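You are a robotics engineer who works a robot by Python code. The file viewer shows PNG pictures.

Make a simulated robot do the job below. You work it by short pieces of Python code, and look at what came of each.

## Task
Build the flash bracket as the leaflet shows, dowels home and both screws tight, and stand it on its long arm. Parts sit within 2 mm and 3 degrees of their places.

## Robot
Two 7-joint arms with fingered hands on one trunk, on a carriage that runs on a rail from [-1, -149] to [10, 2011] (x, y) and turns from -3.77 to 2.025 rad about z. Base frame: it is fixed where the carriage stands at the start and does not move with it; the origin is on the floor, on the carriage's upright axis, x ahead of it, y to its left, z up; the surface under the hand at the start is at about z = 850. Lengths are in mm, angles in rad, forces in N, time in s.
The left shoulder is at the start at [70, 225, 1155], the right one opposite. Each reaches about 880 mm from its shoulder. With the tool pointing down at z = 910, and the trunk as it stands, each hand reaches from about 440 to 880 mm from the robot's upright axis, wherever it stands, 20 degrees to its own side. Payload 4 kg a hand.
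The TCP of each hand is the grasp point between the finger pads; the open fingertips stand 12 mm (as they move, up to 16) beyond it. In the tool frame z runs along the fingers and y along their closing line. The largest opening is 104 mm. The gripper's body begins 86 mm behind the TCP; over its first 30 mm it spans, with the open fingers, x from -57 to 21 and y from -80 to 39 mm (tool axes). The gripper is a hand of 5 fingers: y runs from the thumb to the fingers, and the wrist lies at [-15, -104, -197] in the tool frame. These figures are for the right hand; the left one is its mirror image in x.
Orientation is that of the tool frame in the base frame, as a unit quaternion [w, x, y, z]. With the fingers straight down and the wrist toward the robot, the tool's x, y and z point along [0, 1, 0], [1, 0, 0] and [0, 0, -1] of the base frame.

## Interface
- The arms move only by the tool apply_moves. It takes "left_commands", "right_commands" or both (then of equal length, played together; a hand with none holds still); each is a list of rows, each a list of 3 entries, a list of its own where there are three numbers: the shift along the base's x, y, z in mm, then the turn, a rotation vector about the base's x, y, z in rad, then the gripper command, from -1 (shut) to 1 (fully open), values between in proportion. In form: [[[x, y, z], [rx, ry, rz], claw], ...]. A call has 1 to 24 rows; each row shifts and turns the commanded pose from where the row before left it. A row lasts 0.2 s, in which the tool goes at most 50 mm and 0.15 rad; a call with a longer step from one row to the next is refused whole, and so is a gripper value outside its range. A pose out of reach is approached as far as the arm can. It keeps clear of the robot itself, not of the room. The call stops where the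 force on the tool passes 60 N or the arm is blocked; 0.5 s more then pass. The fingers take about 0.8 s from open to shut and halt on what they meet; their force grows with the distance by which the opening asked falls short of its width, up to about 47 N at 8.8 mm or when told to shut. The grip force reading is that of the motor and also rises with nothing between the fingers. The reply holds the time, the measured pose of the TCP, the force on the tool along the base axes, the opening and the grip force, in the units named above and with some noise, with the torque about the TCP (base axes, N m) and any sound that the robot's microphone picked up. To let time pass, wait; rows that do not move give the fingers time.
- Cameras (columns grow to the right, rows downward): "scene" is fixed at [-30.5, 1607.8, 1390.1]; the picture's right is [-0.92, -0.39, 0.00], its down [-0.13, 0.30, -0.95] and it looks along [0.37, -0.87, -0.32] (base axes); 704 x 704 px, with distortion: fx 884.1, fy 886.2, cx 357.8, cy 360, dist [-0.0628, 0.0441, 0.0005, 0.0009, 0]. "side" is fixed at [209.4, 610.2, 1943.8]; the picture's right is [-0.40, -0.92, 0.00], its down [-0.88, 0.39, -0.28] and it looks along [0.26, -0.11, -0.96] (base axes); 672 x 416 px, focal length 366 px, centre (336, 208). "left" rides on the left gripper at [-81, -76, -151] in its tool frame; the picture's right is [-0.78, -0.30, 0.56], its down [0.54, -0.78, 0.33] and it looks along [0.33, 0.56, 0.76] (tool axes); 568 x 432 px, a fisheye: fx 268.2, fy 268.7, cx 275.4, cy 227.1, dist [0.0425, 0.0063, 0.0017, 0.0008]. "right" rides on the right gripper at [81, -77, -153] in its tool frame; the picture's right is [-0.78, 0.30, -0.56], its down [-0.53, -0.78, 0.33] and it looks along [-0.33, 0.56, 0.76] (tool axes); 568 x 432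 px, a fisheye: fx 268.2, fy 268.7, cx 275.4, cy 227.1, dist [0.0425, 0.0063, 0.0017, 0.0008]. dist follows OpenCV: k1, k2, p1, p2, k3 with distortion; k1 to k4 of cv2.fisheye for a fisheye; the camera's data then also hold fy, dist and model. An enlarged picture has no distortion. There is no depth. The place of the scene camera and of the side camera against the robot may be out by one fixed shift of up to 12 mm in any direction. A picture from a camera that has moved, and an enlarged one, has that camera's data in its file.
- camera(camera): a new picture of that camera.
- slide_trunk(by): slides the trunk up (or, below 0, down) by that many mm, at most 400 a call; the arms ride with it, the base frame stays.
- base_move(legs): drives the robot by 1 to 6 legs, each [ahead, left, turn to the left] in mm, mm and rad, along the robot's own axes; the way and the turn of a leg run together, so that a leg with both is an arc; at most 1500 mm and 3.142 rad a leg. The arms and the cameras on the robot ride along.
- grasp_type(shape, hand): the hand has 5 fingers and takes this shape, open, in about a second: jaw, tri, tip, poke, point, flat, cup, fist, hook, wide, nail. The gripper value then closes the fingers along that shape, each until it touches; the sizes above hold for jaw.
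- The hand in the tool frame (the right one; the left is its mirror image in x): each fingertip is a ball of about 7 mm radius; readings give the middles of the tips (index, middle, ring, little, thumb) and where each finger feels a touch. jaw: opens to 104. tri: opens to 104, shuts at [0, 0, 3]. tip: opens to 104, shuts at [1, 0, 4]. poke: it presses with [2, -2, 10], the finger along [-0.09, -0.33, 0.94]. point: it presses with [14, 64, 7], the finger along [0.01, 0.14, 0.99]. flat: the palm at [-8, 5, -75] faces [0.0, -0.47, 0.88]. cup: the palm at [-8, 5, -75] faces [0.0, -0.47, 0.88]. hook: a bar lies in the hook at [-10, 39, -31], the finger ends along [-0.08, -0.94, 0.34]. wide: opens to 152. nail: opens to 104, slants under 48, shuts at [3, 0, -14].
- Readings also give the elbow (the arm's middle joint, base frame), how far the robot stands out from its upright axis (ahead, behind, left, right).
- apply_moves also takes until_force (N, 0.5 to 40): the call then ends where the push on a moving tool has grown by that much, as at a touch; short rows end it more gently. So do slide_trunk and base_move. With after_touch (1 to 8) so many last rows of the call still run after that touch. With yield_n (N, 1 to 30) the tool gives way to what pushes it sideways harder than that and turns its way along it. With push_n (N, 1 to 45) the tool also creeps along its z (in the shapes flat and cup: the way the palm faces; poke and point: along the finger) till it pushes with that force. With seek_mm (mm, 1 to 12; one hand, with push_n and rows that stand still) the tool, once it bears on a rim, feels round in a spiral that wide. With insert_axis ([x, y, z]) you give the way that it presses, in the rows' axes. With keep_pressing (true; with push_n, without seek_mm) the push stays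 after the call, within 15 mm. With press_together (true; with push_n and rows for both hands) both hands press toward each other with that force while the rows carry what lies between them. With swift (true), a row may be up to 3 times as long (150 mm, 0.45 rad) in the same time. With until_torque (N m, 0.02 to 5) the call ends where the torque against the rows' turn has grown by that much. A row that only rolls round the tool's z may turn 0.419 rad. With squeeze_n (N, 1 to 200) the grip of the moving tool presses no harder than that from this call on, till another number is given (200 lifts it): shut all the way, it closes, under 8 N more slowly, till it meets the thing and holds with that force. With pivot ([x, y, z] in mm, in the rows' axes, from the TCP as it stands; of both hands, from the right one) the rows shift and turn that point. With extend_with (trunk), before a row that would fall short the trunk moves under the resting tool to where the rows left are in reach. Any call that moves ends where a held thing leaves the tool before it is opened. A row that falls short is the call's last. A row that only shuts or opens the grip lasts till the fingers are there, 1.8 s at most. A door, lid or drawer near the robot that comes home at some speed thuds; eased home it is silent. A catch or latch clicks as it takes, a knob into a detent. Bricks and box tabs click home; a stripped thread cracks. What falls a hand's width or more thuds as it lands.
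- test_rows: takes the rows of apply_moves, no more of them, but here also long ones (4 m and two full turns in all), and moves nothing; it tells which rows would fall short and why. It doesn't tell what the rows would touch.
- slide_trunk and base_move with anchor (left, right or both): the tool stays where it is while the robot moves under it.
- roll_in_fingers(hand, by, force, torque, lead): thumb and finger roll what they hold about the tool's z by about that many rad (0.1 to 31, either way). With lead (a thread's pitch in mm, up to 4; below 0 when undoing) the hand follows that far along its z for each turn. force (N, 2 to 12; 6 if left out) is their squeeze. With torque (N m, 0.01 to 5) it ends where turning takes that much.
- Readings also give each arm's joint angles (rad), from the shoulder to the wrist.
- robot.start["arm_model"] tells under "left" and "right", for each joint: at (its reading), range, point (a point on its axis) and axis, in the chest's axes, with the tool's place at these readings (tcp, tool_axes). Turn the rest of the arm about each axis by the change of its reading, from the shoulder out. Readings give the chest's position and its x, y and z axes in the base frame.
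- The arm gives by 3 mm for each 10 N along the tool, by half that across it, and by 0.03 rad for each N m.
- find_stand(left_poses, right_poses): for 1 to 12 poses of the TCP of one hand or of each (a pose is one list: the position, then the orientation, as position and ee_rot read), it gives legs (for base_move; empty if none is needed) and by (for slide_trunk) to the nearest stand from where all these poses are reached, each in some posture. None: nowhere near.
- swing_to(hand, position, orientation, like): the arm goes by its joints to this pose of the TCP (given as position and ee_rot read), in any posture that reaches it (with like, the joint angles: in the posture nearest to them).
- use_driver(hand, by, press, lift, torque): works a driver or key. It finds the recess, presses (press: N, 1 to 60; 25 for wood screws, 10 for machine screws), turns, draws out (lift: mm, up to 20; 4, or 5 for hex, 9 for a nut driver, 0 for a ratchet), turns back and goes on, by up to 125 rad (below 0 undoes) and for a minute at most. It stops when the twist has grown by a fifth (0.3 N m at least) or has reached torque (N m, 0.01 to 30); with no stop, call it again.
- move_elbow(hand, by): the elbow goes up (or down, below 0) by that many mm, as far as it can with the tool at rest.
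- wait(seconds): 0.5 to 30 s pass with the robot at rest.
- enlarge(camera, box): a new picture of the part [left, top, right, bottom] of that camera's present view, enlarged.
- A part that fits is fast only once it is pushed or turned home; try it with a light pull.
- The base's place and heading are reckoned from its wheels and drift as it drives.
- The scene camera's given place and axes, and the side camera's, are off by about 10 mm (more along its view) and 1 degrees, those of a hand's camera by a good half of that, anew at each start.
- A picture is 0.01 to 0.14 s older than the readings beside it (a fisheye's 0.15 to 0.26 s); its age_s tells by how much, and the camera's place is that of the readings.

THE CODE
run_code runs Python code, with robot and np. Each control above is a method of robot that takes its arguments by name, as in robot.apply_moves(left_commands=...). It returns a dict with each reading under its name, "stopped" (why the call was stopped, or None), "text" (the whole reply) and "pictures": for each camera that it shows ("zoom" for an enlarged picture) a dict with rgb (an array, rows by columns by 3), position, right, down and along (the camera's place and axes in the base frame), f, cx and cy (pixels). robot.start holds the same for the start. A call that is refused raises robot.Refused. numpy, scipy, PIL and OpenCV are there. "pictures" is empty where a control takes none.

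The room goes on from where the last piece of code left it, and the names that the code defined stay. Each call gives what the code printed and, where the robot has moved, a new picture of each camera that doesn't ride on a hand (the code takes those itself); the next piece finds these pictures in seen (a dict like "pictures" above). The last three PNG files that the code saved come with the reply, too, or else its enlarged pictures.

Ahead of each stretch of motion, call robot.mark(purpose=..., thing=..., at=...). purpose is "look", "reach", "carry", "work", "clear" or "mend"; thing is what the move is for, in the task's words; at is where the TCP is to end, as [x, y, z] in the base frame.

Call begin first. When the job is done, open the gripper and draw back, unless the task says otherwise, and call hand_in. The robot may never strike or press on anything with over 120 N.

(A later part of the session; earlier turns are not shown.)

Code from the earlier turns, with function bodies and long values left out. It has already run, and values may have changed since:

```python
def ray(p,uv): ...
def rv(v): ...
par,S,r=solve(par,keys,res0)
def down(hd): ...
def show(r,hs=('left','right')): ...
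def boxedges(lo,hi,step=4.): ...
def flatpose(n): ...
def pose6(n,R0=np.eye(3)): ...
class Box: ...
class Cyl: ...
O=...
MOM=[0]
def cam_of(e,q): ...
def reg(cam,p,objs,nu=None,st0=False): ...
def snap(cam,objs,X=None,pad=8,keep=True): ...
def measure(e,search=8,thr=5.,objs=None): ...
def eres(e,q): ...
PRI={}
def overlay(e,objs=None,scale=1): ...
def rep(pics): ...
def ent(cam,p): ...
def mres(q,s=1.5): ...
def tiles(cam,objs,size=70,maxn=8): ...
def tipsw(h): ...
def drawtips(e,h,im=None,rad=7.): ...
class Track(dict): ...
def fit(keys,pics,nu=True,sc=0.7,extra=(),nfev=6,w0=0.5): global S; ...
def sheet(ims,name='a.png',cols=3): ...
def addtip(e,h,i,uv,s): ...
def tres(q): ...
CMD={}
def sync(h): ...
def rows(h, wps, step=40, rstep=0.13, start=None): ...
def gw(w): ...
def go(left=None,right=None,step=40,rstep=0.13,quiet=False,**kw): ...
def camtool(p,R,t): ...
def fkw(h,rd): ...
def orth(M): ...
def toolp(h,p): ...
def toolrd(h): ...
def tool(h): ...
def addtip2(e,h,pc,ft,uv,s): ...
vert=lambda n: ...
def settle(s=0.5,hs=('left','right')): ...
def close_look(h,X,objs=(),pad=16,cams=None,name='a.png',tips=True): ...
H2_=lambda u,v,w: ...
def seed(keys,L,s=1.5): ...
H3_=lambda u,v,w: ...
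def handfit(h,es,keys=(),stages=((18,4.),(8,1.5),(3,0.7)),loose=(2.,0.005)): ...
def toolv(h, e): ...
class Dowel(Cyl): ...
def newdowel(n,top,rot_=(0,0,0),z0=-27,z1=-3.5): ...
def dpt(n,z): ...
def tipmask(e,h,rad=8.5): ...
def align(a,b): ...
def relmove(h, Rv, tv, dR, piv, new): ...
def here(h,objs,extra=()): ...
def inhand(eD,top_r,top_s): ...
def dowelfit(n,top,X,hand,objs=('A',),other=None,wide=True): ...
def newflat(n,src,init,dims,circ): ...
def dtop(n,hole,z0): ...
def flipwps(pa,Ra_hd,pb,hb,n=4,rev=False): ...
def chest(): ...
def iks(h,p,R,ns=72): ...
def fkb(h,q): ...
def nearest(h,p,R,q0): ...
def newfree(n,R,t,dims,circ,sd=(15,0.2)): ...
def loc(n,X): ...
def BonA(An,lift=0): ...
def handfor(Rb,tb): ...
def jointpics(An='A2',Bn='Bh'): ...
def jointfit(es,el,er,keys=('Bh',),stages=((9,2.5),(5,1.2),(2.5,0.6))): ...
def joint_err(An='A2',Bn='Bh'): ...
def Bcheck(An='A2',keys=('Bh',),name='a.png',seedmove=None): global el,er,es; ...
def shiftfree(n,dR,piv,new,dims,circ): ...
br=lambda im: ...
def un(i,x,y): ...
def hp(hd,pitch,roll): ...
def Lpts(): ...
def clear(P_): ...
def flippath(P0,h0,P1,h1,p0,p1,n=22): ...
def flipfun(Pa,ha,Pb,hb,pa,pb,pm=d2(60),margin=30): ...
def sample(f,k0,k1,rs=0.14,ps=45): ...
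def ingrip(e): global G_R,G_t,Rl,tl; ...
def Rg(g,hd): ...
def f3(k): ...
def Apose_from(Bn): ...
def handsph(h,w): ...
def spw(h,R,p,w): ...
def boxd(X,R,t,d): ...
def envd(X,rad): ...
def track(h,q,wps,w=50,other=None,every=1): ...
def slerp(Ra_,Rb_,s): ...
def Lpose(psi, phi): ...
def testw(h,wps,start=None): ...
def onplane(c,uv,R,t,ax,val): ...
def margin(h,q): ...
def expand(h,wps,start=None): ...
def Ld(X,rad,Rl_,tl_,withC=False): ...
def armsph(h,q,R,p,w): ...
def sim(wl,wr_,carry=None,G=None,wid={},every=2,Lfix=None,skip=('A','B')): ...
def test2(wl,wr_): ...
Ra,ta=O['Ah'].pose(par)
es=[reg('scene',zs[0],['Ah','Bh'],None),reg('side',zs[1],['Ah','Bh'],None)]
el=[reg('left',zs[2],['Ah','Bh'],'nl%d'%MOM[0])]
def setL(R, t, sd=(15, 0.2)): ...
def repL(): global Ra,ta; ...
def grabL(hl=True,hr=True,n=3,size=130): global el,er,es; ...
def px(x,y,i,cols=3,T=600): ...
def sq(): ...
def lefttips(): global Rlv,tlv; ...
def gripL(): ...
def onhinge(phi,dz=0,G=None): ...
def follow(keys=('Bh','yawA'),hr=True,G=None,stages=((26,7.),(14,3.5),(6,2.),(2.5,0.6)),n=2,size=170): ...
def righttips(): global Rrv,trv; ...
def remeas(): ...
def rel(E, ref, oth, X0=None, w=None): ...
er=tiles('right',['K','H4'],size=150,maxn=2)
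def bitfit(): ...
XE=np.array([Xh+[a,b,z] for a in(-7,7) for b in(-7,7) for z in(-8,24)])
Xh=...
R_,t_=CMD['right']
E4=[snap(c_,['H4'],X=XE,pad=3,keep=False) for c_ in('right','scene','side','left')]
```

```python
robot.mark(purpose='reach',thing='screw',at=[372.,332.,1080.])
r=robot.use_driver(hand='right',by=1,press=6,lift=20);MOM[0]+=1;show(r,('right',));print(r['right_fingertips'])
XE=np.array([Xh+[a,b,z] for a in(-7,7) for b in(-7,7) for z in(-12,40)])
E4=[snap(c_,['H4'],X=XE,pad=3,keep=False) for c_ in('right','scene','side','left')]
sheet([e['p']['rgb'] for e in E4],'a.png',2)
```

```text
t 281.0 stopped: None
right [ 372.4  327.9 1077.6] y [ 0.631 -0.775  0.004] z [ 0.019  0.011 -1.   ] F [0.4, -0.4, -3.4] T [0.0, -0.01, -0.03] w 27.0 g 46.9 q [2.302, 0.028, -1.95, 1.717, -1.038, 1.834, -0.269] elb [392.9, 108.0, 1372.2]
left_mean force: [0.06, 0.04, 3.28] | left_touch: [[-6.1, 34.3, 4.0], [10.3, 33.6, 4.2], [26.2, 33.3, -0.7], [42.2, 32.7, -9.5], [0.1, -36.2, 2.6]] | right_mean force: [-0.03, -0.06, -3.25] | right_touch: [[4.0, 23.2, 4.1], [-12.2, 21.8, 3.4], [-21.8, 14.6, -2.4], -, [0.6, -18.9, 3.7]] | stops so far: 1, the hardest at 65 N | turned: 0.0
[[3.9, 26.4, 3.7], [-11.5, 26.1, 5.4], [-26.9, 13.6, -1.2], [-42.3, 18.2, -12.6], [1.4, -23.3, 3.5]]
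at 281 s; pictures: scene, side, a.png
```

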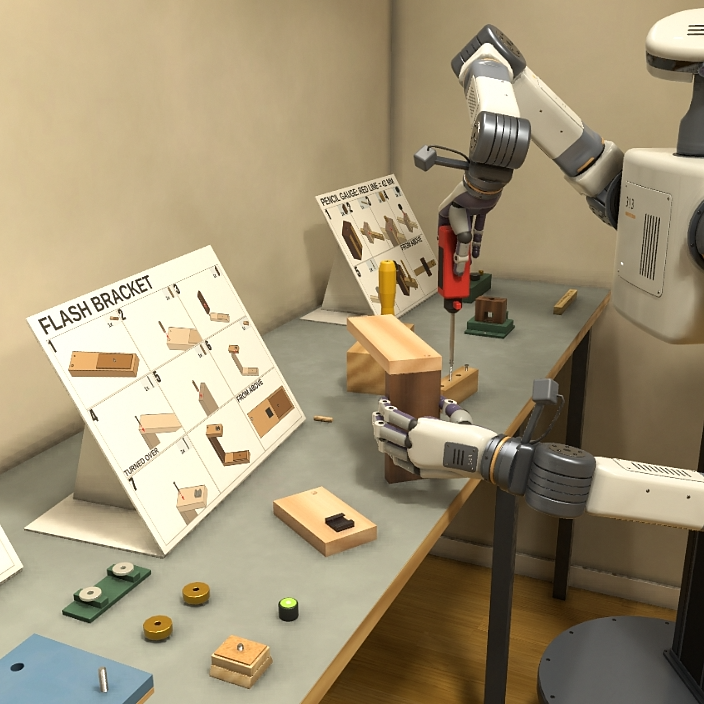

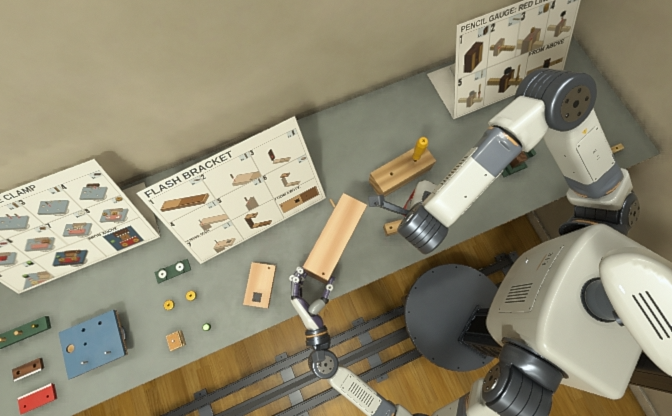

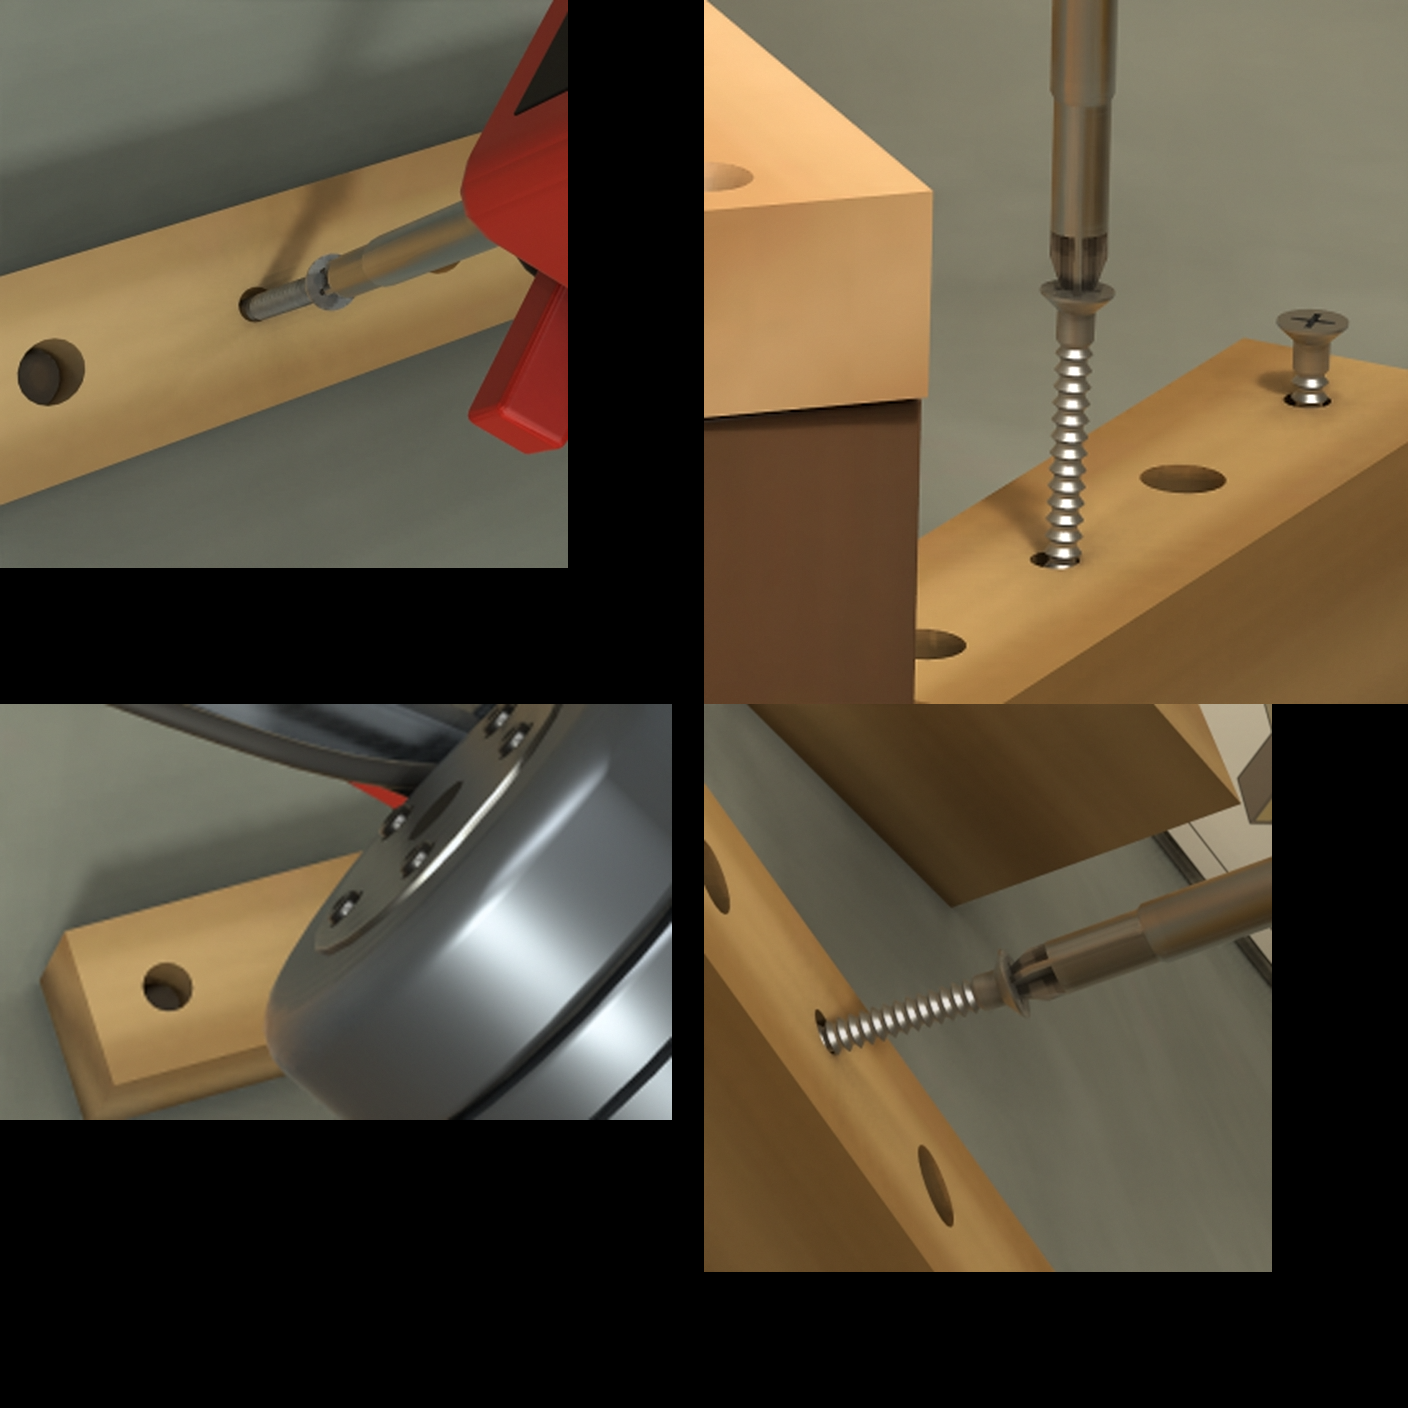

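```python
show(r,('left',));print(r['text'][-600:]);print(r['left_fingertips'])
sync('right')
setL(Ra,ta);grabL(n=2,size=170);jointfit(es,el,er,keys=('Bh','yawA','gap'),stages=((26,6.),(14,3.5),(6,2.),(2.5,0.6)));repL();lefttips();sheet([overlay(e) for e in es+el+er],'a.png',3)
def jointlook():
    e1=snap('left',['Ah','Bh'],X=np.array([ta+Ra@[u,35,w] for u in(0,18) for w in(10,26)]),pad=6,keep=False)
    e2=snap('left',['Ah','Bh'],X=np.array([ta+Ra@[u,-35,w] for u in(0,4) for w in(10,26)]),pad=12,keep=False)
    e3=snap('scene',['Ah','Bh'],X=np.array([ta+Ra@[u,v,w] for u in(0,18) for v in(-35,35) for w in(0,26)]),pad=4,keep=False)
    sheet([e['p']['rgb'] for e in(e1,e2,e3)],'b.png',3)
jointlook()
```

```text
t 281.0 stopped: None
left [329.7 609.5 954.5] y [0.737 0.675 0.031] z [ 0.673 -0.737  0.064] F [-0.9, 0.2, 2.9] T [0.28, 0.05, 0.02] w 49.8 g 41.8 q [-0.014, 0.63, 0.058, 1.784, 2.082, -0.674, 0.236] elb [-151.6, 525.9, 879.4]
left_mean force: [0.06, 0.04, 3.28] | left_touch: [[-6.1, 34.3, 4.0], [10.3, 33.6, 4.2], [26.2, 33.3, -0.7], [42.2, 32.7, -9.5], [0.1, -36.2, 2.6]] | right_mean force: [-0.03, -0.06, -3.25] | right_touch: [[4.0, 23.2, 4.1], [-12.2, 21.8, 3.4], [-21.8, 14.6, -2.4], -, [0.6, -18.9, 3.7]] | stops so far: 1, the hardest at 65 N | turned: 0.0
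4, 3.7], [-11.5, 26.1, 5.4], [-26.9, 13.6, -1.2], [-42.3, 18.2, -12.6], [1.4, -23.3, 3.5]]
right_touch: [[4.0, 23.2, 4.1], [-12.2, 21.8, 3.4], [-21.8, 14.6, -2.4], -, [0.6, -18.9, 3.7]]
right_joint angles: [2.302, 0.028, -1.95, 1.717, -1.038, 1.834, -0.269]
right_elbow: [392.9, 108.0, 1372.2]
trunk travel left (down, up): [-647.0, 293.0]
robot x, y, heading: [0.1, 116.1, 0.563]
stands out: [1243.0, 369.0, 1848.0, 479.0]
chest position: [0.4, 118.9, 1151.3]
chest axes: [[0.8456, 0.5339, 0.0002], [-0.5339, 0.8456, 0.0001], [-0.0002, -0.0002, 1.0]]
stops so far: 1, the hardest at 65 N
turned: 0.0
[[-6.0, 38.4, 4.5], [11.6, 38.5, 4.0], [26.9, 39.2, -1.0], [41.4, 33.3, -11.7], [0.0, -39.0, 2.8]]
[('scene', 361, 0.13), ('side', 132, 1.23), ('left', 144, 0.37), ('left', 147, 0.36), ('right', 51, 0.07)]
yaw [1.849] gap [0.268] ta [ 327.073  613.661 1019.552] phi 1.0264055137455985 psi -51.04965904289989 v_z 0.0016452118271398782
 far [array([492.3, 464.8, 997.6]), array([437.9, 420.8, 997.7])] Bend [array([363.5, 623.8, 851.2]), array([309.1, 579.8, 851.3]), array([352.2, 637.8, 851.5]), array([297.7, 593.8, 851.6])]
left in L [ 6.865  0.236 64.167] rot vs plan [-1.543 -4.936  1.919]
[[  9.746 -38.036  56.564]
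 [ 10.751 -38.732  74.129]
 [  7.06  -39.834  89.773]
 [ -2.188 -34.168 105.327]
 [ 10.759  39.128  65.184]]
[array([  9.4, -33.9,  56.6]), array([ 11. , -33.8,  73. ]), array([  7.5, -33.9,  89.2]), array([  0.1, -33.7, 106. ]), array([10.5, 36.3, 65.2])]
sheet scale 0.8522727272727273
sheet scale 0.8522727272727273
at 281 s; pictures: a.png, b.png
```

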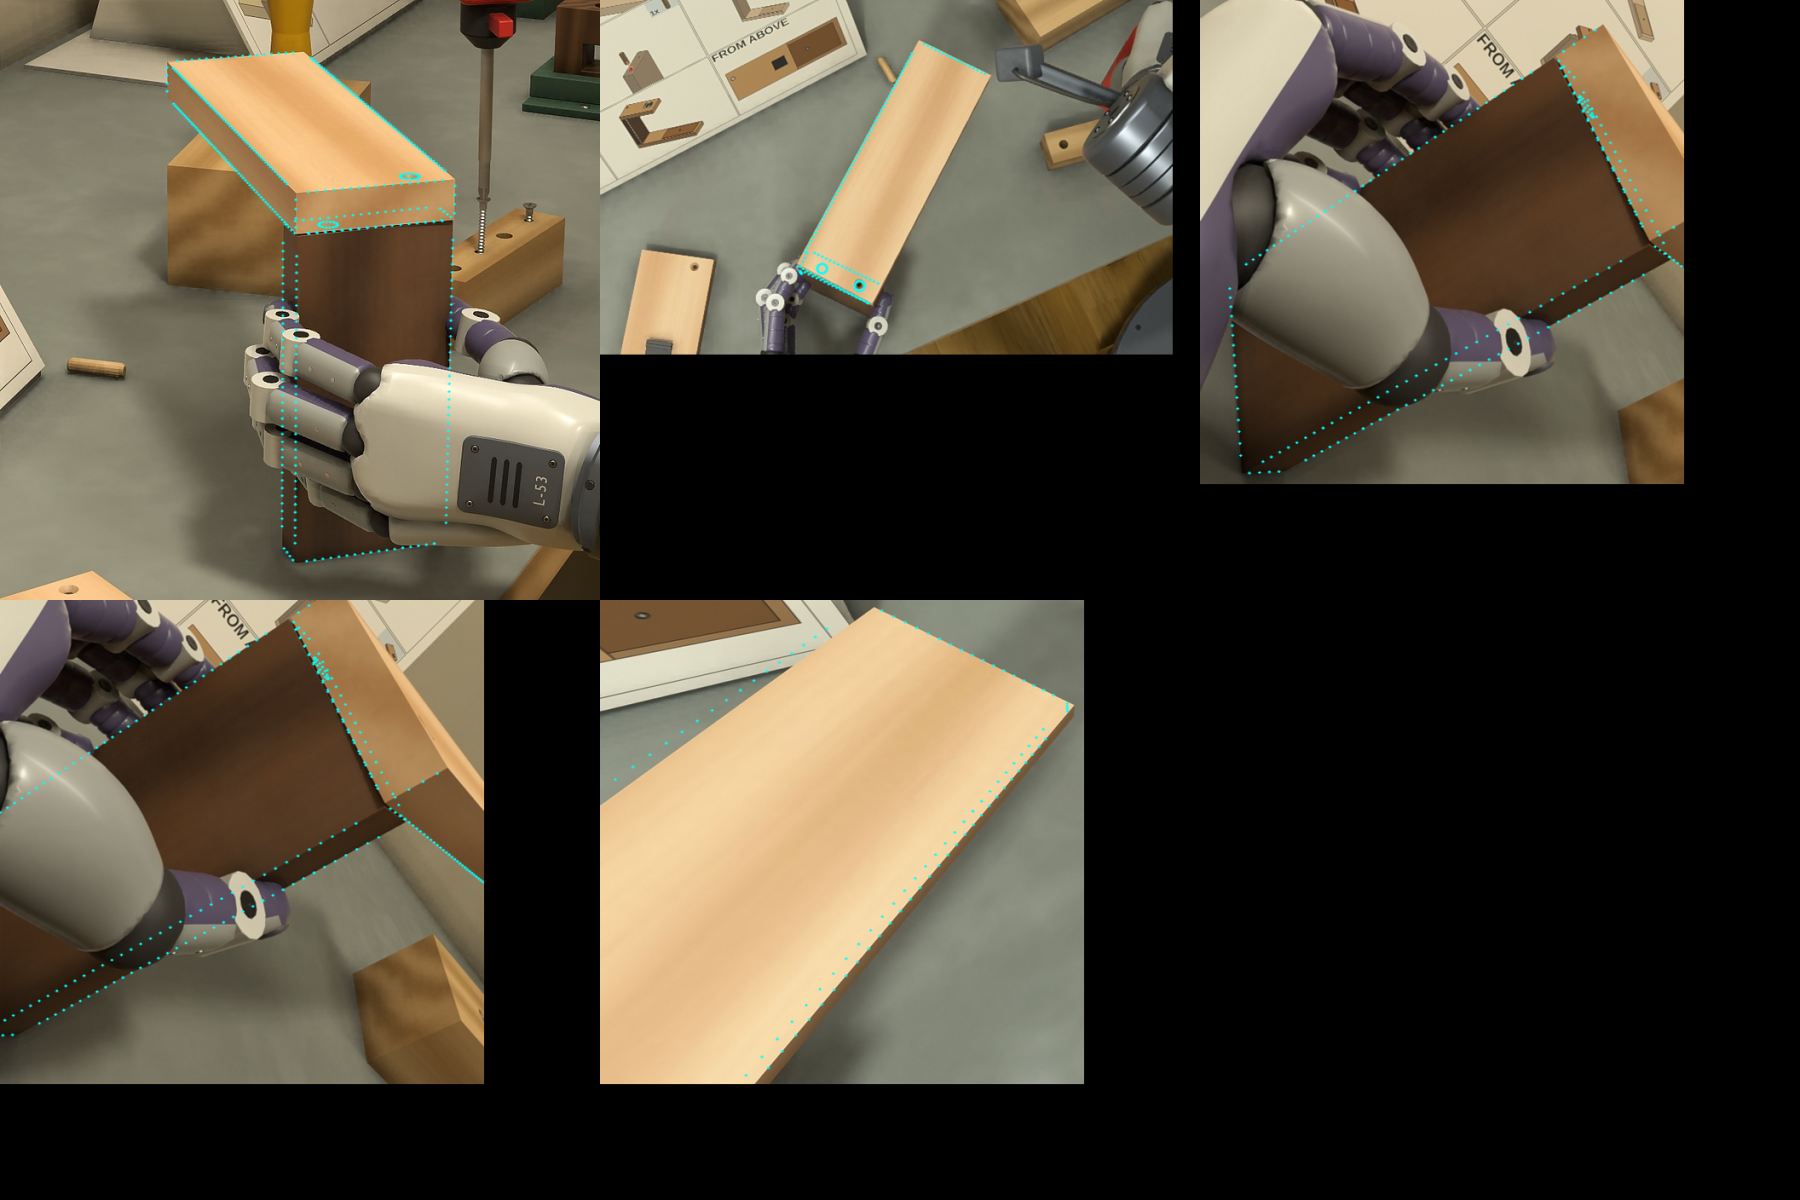

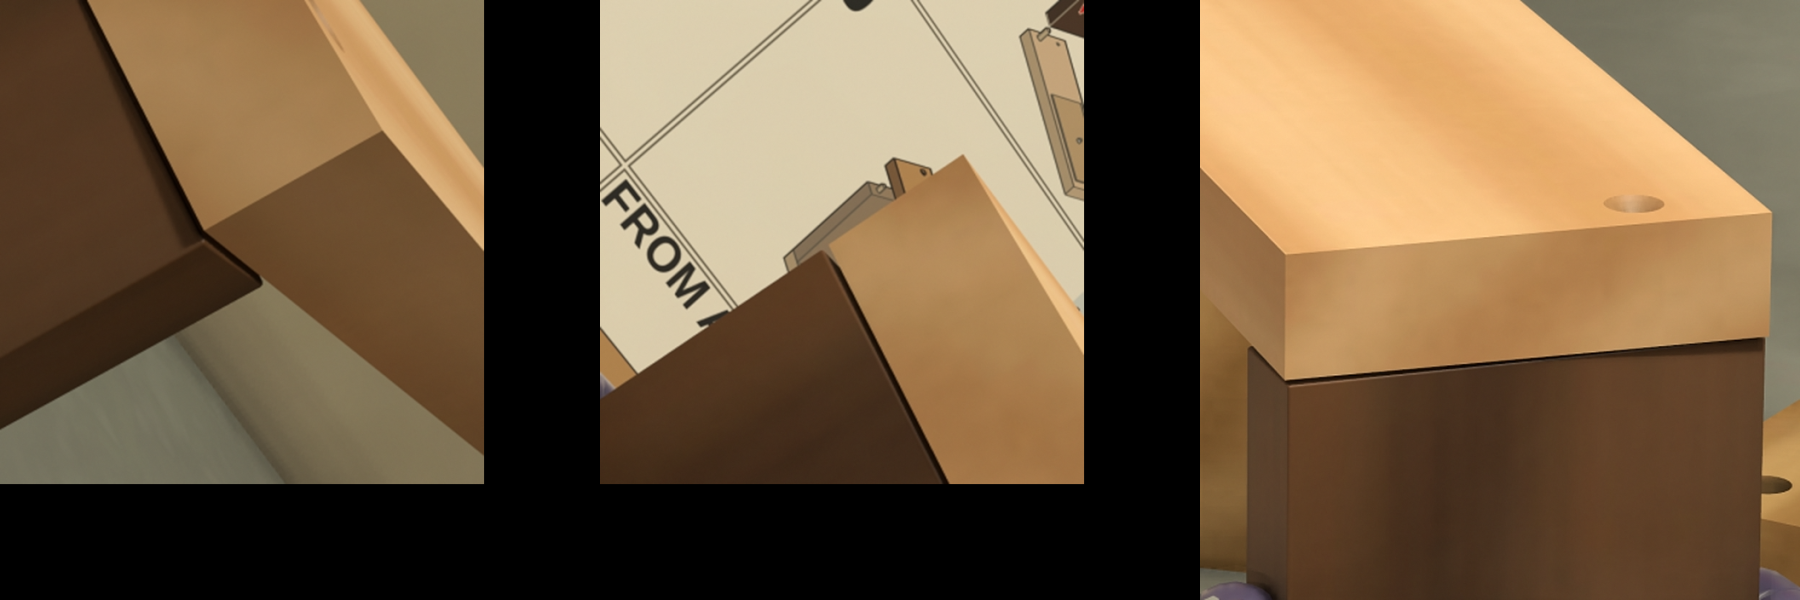

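```python
er=tiles('right',['K','H4'],size=150,maxn=2);Rrv,trv=handfit('right',er);print(trv,Rrv)
CMD['right']=(Rrv,trv);TIP=np.array([-2.0,1.0,164.])
E4=[snap(c_,['H4'],X=XE,pad=3,keep=False) for c_ in('right','scene','left')]
par['bit']=np.r_[trv+Rrv@TIP,0,0,0];PRI['bit']=(par['bit'].copy(),np.r_[[3,3,0.7],0.05,0.05,1e-4]);bitfit()
print('tip in tool',Rrv.T@(par['bit'][:3]-trv),'axis in tool',Rrv.T@O['bit'].pose(par)[0][:,2])
hole=ta+Ra@[9,18,0];print(hole)
pn=ta+Ra@[200,46,0];pn[2]=1129
for hd in (0,20,40,60,80,100):
    print(hd,testw('right',[(trv+[0,0,26],Rrv),(pn,down(np.radians(20))),(pn+[0,0,115],down(np.radians(40))),(np.r_[hole[:2],1240],down(np.radians(65))),(np.r_[hole[:2],1180],down(np.radians(65))),(np.r_[hole[:2],1180],down(np.radians(hd)))]).split('\n')[0][:170])
```

```text
[('right', 194, 0.2), ('right', 27, 0.12)]
nr73 [-0.645  0.23  -0.458  0.    -0.003 -0.001]
[ 371.877  329.09  1079.019] [[ 0.775  0.631  0.02 ]
 [ 0.631 -0.776  0.011]
 [ 0.023  0.004 -1.   ]]
[('scene', 2, 1.65), ('left', 19, 0.79), ('right', 5, 0.13)]
[374.437 328.984 915.021  -0.014  -0.001   0.   ] [0.291 0.552 0.7   0.015 0.009 0.   ] axis [-0.001  0.014  1.   ]
sheet scale 0.8522727272727273
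tip in tool [ -1.82    1.063 164.005] axis in tool [ 0.031 -0.008 -0.999]
[ 318.731  595.347 1019.42 ]
0 right hand would fall short: row 6 (row 6: the arm would meet the robot's body; short by 1.0 mm and 0.75 rad; no clear posture reaches the last pose from here; it does wi
20 right hand would fall short: row 6 (row 6: the arm would meet the robot's body; short by 1.0 mm and 0.384 rad; no clear posture reaches the last pose from here; it does w
40 every row is in reach
60 every row is in reach
80 every row is in reach
100 every row is in reach
at 281 s; pictures: scene, side, a.png
```

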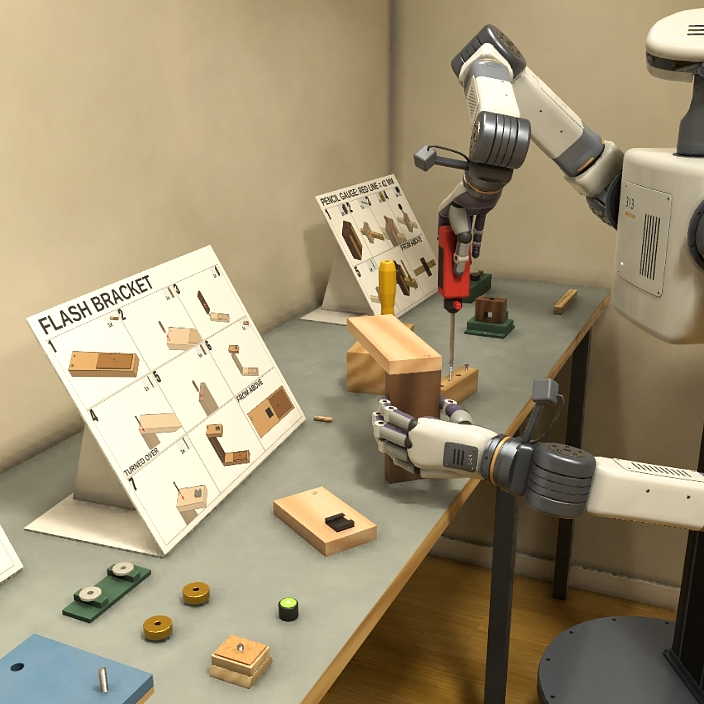

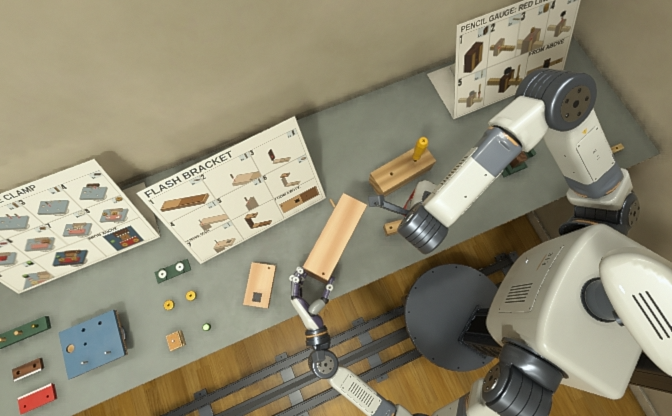

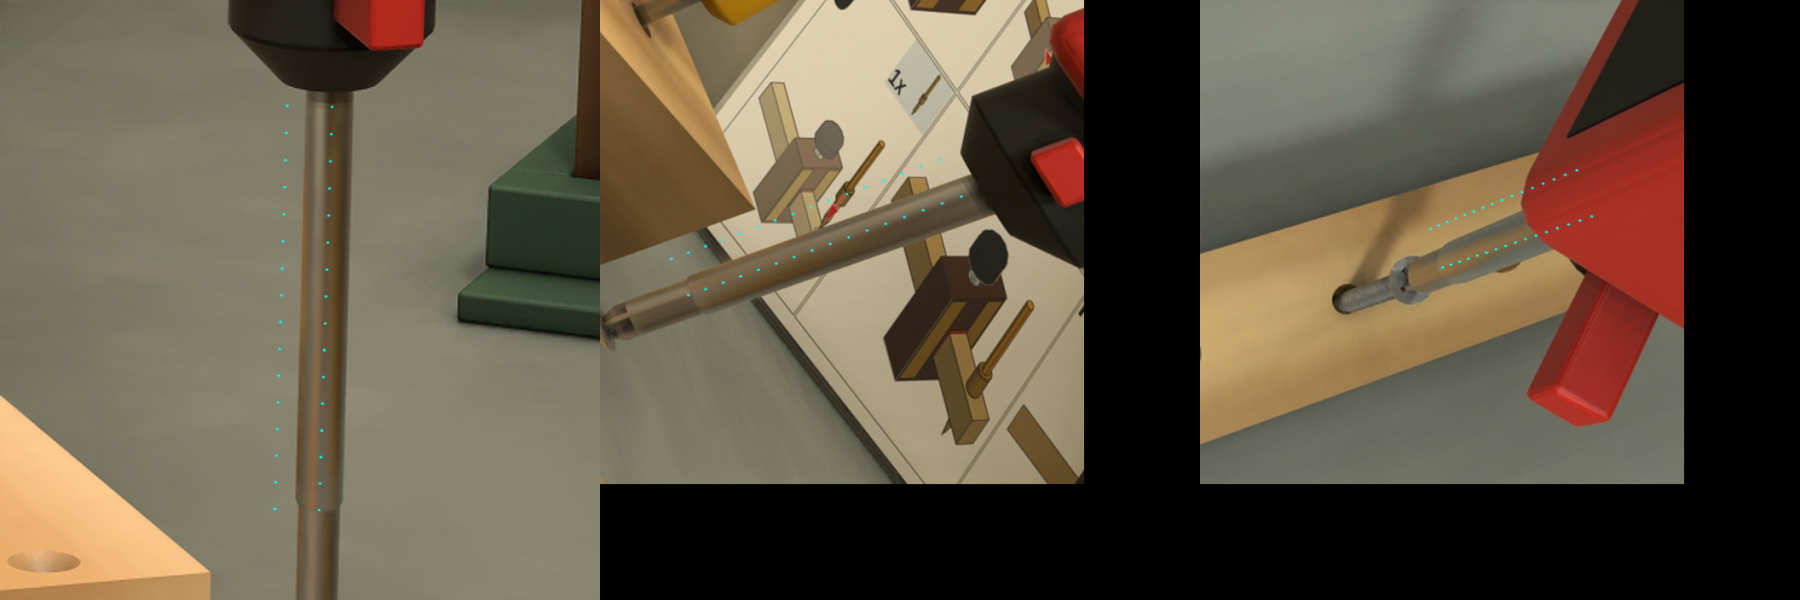

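```python
def bitfit(cams=('scene','left','right'),stages=((12,3.),(5,1.),(3,0.7)),extra_ims=()):
    global Eb
    X=O['bit'].pts(par);Eb=[]
    for c_ in cams:
        if c_=='right': e=snap('right',['bit'],X=X[[0,5,16,21]],pad=12);e['mask']=lambda uv,o:(np.arange(len(uv))%16)<5
        else: e=snap(c_,['bit'],X=X,pad=8)
        Eb.append(e)
    for s_,sc_ in stages:
        for e in Eb: measure(e,s_,thr=2.)
        fit(['bit'],Eb,nu=False,sc=sc_,nfev=3)
    rep(Eb);print(par['bit'],S['bit'],'axis',O['bit'].pose(par)[0][:,2]);sheet([overlay(e) for e in Eb]+list(extra_ims),'a.png',3)
par['bit']=np.r_[371.8,327.0,915,0,0,0];PRI['bit']=(par['bit'].copy(),np.r_[[3,3,0.7],0.05,0.05,1e-4]);bitfit()
TIP=Rrv.T@(par['bit'][:3]-trv);AX=Rrv.T@O['bit'].pose(par)[0][:,2];print('tip in tool',TIP,'axis in tool',AX,TIP/np.linalg.norm(TIP))
```

```text
[('scene', 28, 0.38), ('left', 32, 0.69), ('right', 9, 1.5)]
[371.058 328.    915.002   0.018   0.017   0.   ] [0.2   0.441 0.7   0.009 0.004 0.   ] axis [ 0.017 -0.018  1.   ]
sheet scale 0.8522727272727273
tip in tool [ -5.061  -0.307 163.944] axis in tool [ 0.025  0.029 -0.999] [-0.031 -0.002  1.   ]
at 281 s; pictures: a.png
```

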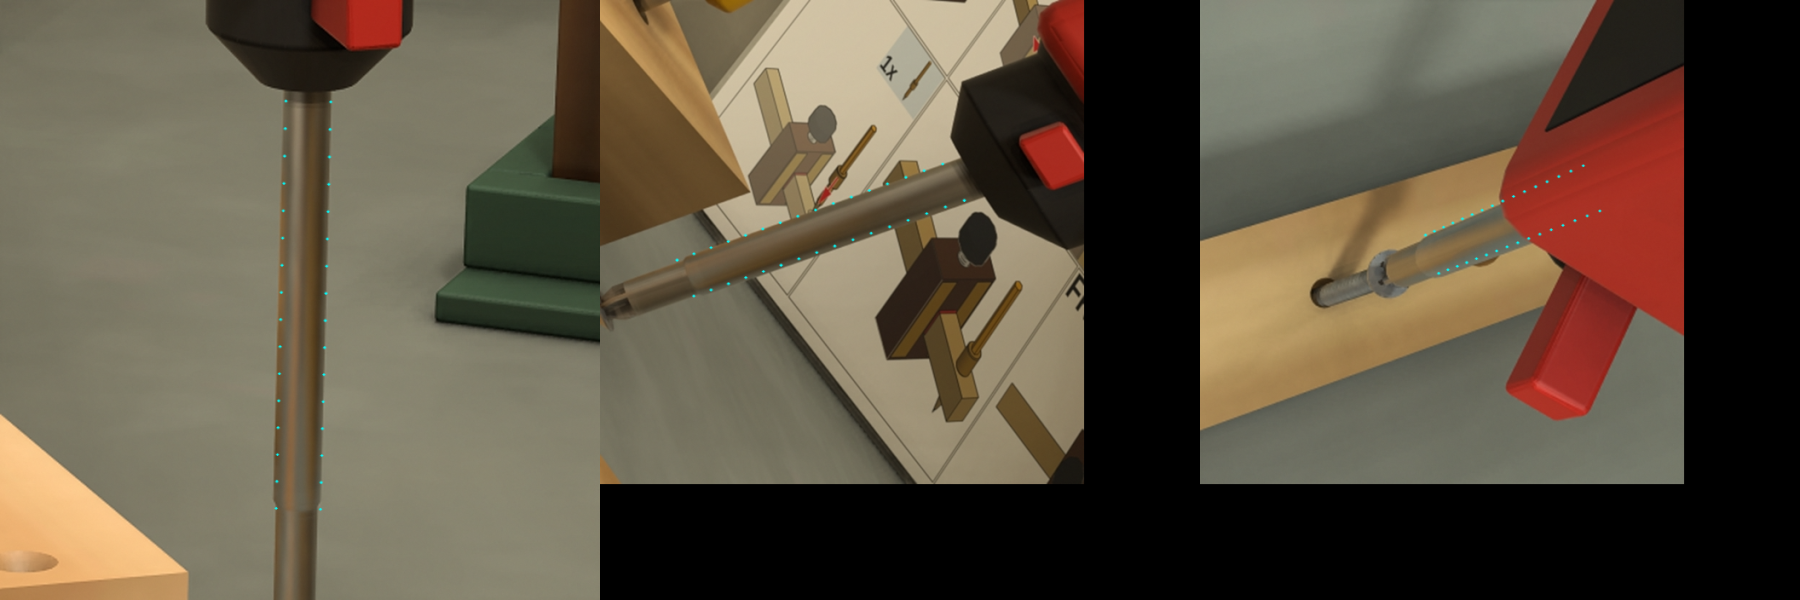

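```python
AX=np.array([0.028,0.014,-1.]);AX/=np.linalg.norm(AX)
def drv(tip,hd):
    a=np.cross(AX,[0,0,-1.]);R=down(np.radians(hd))@rv(a);return np.array(tip,float)-R@TIP,R
print(drv([0,0,0],0)[1]@AX)
tn=ta+Ra@[198,47,0];tn[2]=966;tip0=trv+Rrv@TIP
wr_=[(trv+[0.9,0.9,8],Rrv,-1,2),(trv+[1,1,26],Rrv,-1,3),drv(tip0*0.5+tn*0.5+[-4,0,16],-15)+(-1,5),drv(tn,22)+(-1,5),(None,None,None,3)]
Q=sim(None,wr_,wid={'left':70,'right':42},every=3,skip=('driver',));test2(None,wr_)
robot.mark(purpose='carry',thing='screw',at=[float(x) for x in drv(tn,22)[0]])
r=go(right=wr_);print(r['right_fingertips'])
par['bit']=np.r_[tn,0,0,0];PRI['bit']=(par['bit'].copy(),np.r_[[3,3,0.7],0.02,0.02,1e-4])
XE=np.array([tn+[a,b,z] for a in(-10,10) for b in(-10,10) for z in(-45,90)])
E4=[snap(c_,['bit'],X=XE,pad=3,keep=False) for c_ in('right','scene','side','left')]
sheet([overlay(e) for e in E4],'a.png',2)
```

```text
[0. 0. 1.]
3 hands 254 Lmin z 1.0
    r [ 373.  330. 1093.] [ 2.32  0.03 -1.94  1.69 -1.03  1.86 -0.3 ] e0 elb [ 390.  108. 1378.] L (121, 237) {}
6 hands 255 Lmin z 1.0
    r [ 376.  340. 1108.] [ 2.33  0.04 -1.9   1.68 -1.09  1.87 -0.42] e0 elb [ 388.  105. 1382.] L (126, 236) {}
9 hands 245 Lmin z 1.0
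    r [ 384.  370. 1117.] [ 2.32  0.06 -1.85  1.7  -1.29  1.79 -0.74] e0 elb [ 393.  100. 1380.] L (107, 223) {}
12 hands 238 Lmin z 1.0
    r [ 398.  400. 1124.] [ 2.29  0.12 -1.81  1.72 -1.47  1.64 -1.08] e0 elb [ 409.   87. 1372.] L (98, 213) {}
15 hands 234 Lmin z 1.0
    r [ 413.  430. 1130.] [ 2.23  0.19 -1.78  1.71 -1.6   1.45 -1.46] e0 elb [ 431.   71. 1356.] L (102, 206) {}
18 hands 234 Lmin z 1.0
    r [ 413.  430. 1130.] [ 2.23  0.19 -1.78  1.71 -1.6   1.45 -1.46] e0 elb [ 431.   71. 1356.] L (102, 206) {}
18 rows: every row is in reach
t 284.7 stopped: None
right [ 413.3  430.2 1127.1] y [0.927 0.375 0.017] z [ 0.005  0.033 -0.999] F [0.3, -0.1, -3.5] T [-0.01, 0.0, -0.06] w 27.0 g 47.0 q [2.227, 0.194, -1.773, 1.719, -1.606, 1.456, -1.45] elb [434.8, 75.7, 1354.5]
left_mean force: [-0.31, 0.41, 3.25] | left_touch: [[-6.1, 34.4, 4.2], [9.6, 33.7, 3.7], [27.1, 33.5, -0.5], [41.4, 32.0, -9.2], [0.3, -35.9, 3.5]] | right_mean force: [0.2, 0.3, -3.26] | right_touch: [[4.7, 22.9, 4.3], [-10.8, 21.7, 3.2], [-22.0, 14.6, -2.2], -, [0.6, -19.0, 2.8]] | right joints allow a turn about the tool's z of: [1.571, -1.222] | stops so far: 1, the hardest at 65 N
right off cmd [-0.756 -0.473 -0.547] [ 0.002 -0.001 -0.002]
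[[3.9, 26.4, 3.7], [-11.5, 26.1, 5.4], [-26.9, 13.6, -1.2], [-42.3, 18.2, -12.6], [1.4, -23.3, 3.5]]
at 285 s; pictures: scene, side, a.png
```

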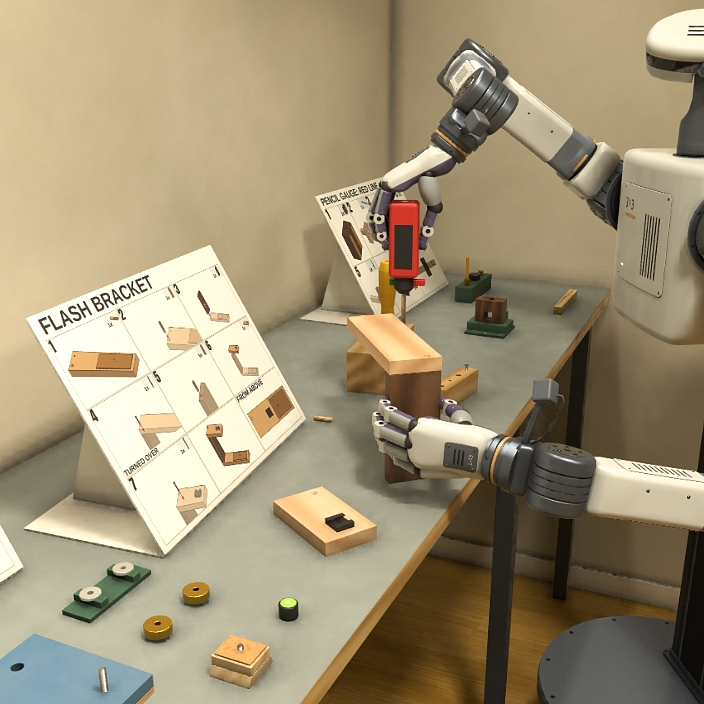

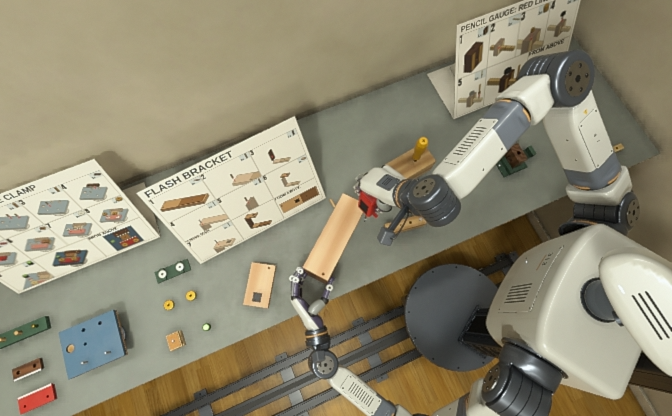

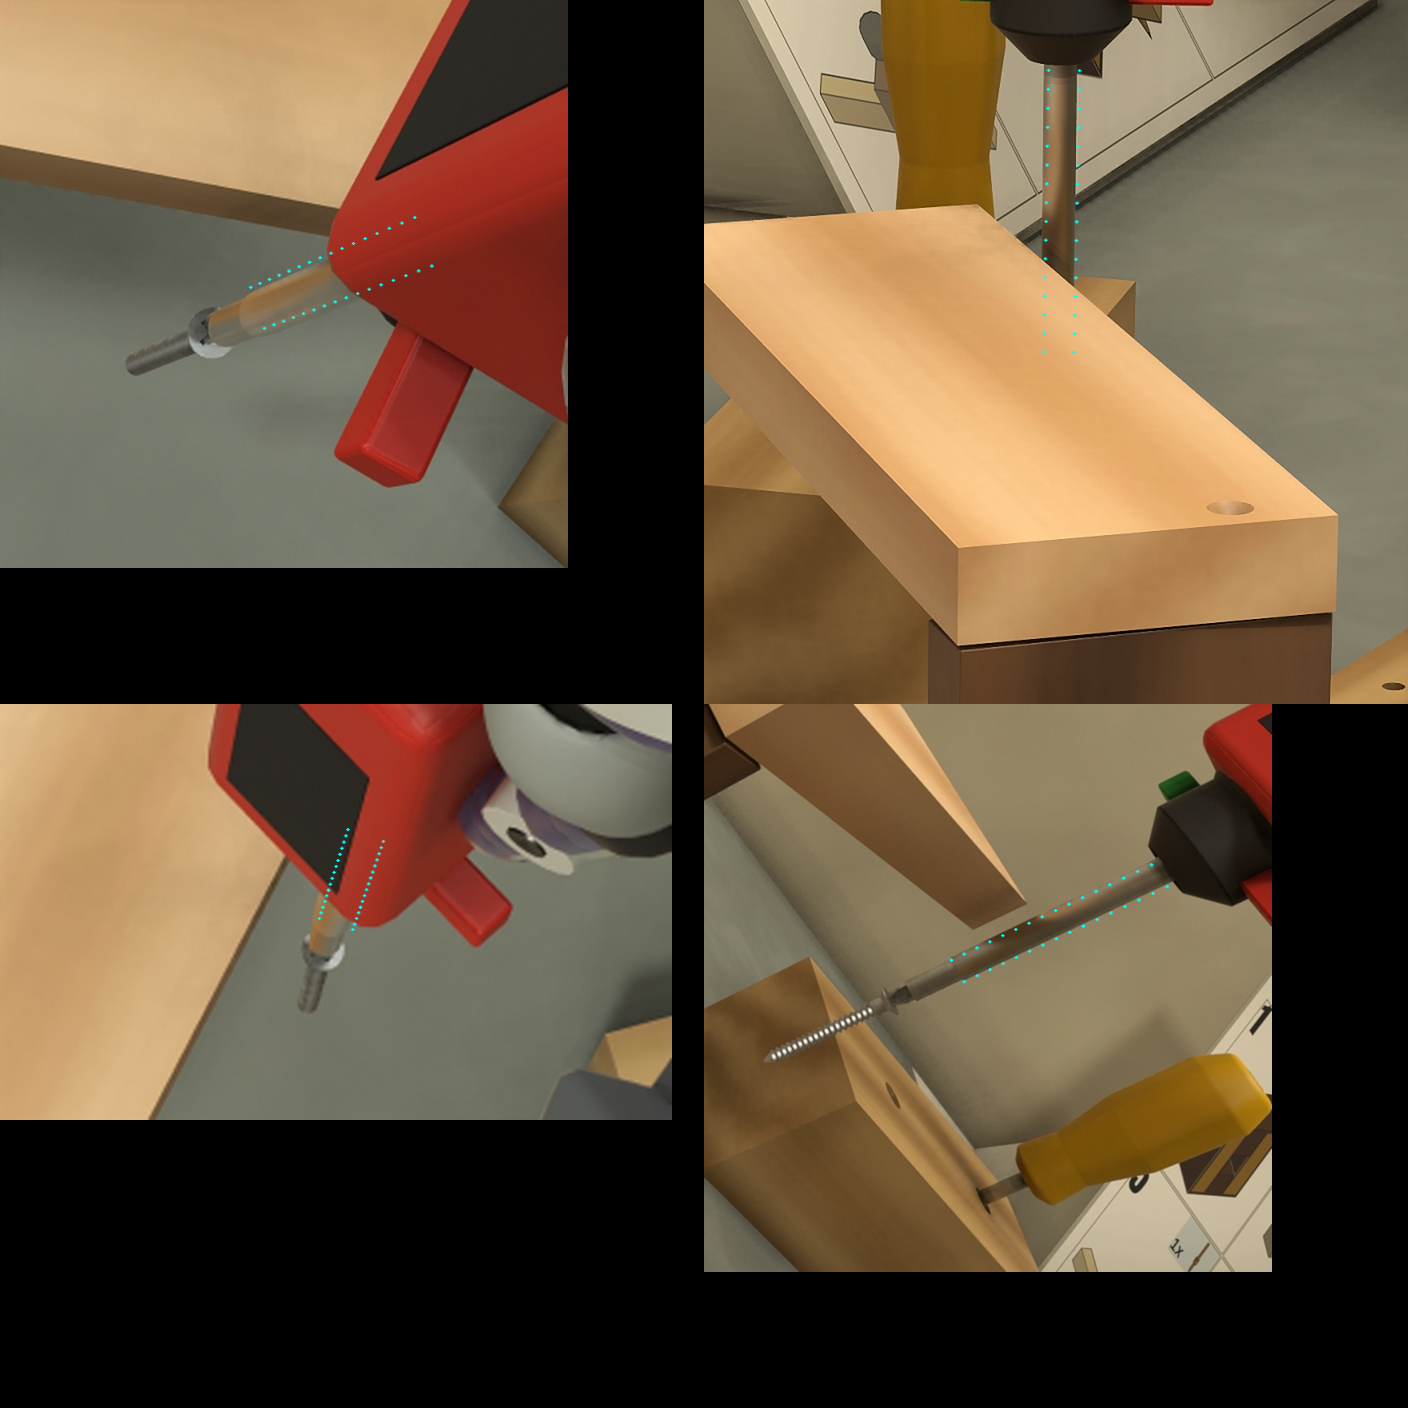

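```python
c=cam_of(E4[3],par);d_=ray(c,(763-704,1062-704))[0];s_=(tn[:2]-c['position'][:2])@d_[:2]/(d_[:2]@d_[:2]);print('screw tip',c['position']+d_*s_,'vs',tn)
d_=ray(c,(893-704,1000-704))[0];s_=(tn[:2]-c['position'][:2])@d_[:2]/(d_[:2]@d_[:2]);print('head',c['position']+d_*s_)
R_,t_=CMD['right'];vA=Ra[:,1].copy();vA[2]=0
robot.mark(purpose='mend',thing='long arm',at=[float(x) for x in t_-vA*17])
r=go(right=[(t_-vA*8,None,-1,1),(t_-vA*17,None,-1,3),(None,None,None,3)])
def remeas(hr=True):
    setL(Ra,ta);grabL(hr=hr,n=2,size=170);jointfit(es,el,er,keys=('Bh','yawA','gap'),stages=((26,6.),(14,3.5),(6,2.),(2.5,0.6)));repL();sheet([overlay(e) for e in es+el+er],'a.png',3)
remeas();jointlook()
```

```text
screw tip [414.999 430.185 925.62 ] vs [414.969 430.152 966.   ]
head [415.095 430.291 969.531]
t 286.2 stopped: None
right [ 425.8  440.8 1127.3] y [0.927 0.375 0.013] z [ 0.001  0.03  -1.   ] F [-1.1, -0.7, -3.0] T [-0.03, 0.04, -0.04] w 27.0 g 47.5 q [2.21, 0.182, -1.782, 1.667, -1.616, 1.445, -1.489] elb [433.7, 77.7, 1346.0]
left_mean force: [-0.6, 0.54, 3.47] | left_touch: [[-5.7, 33.6, 3.6], [9.7, 33.8, 3.8], [27.7, 33.3, 0.2], [42.0, 32.6, -8.3], [-0.4, -36.1, 2.1]] | right_mean force: [-0.26, -0.34, -3.1] | right_touch: [[4.5, 23.8, 4.8], [-12.5, 22.3, 3.9], [-21.4, 15.6, -2.2], -, [0.5, -19.4, 2.5]] | right joints allow a turn about the tool's z of: [1.396, -1.222] | stops so far: 1, the hardest at 65 N
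right off cmd [-1.987 -0.945 -0.814] [ 0.001 -0.001 -0.004]
[('scene', 354, 0.16), ('side', 82, 0.72), ('left', 141, 0.34), ('left', 87, 0.09), ('right', 239, 0.11), ('right', 70, 0.47)]
yaw [0.642] gap [0.082] ta [ 326.083  615.987 1020.267] phi 0.5704295058288187 psi -49.15177623740698 v_z 0.002490062375673564
 far [array([ 496.3,  472.6, 1000. ]), array([ 443.3,  426.8, 1000.2])] Bend [array([362.9, 626.3, 852. ]), array([310. , 580.5, 852.2]), array([351.1, 639.9, 852.2]), array([298.2, 594.1, 852.4])]
sheet scale 0.8522727272727273
sheet scale 0.8522727272727273
at 286 s; pictures: scene, side, a.png, b.png
```

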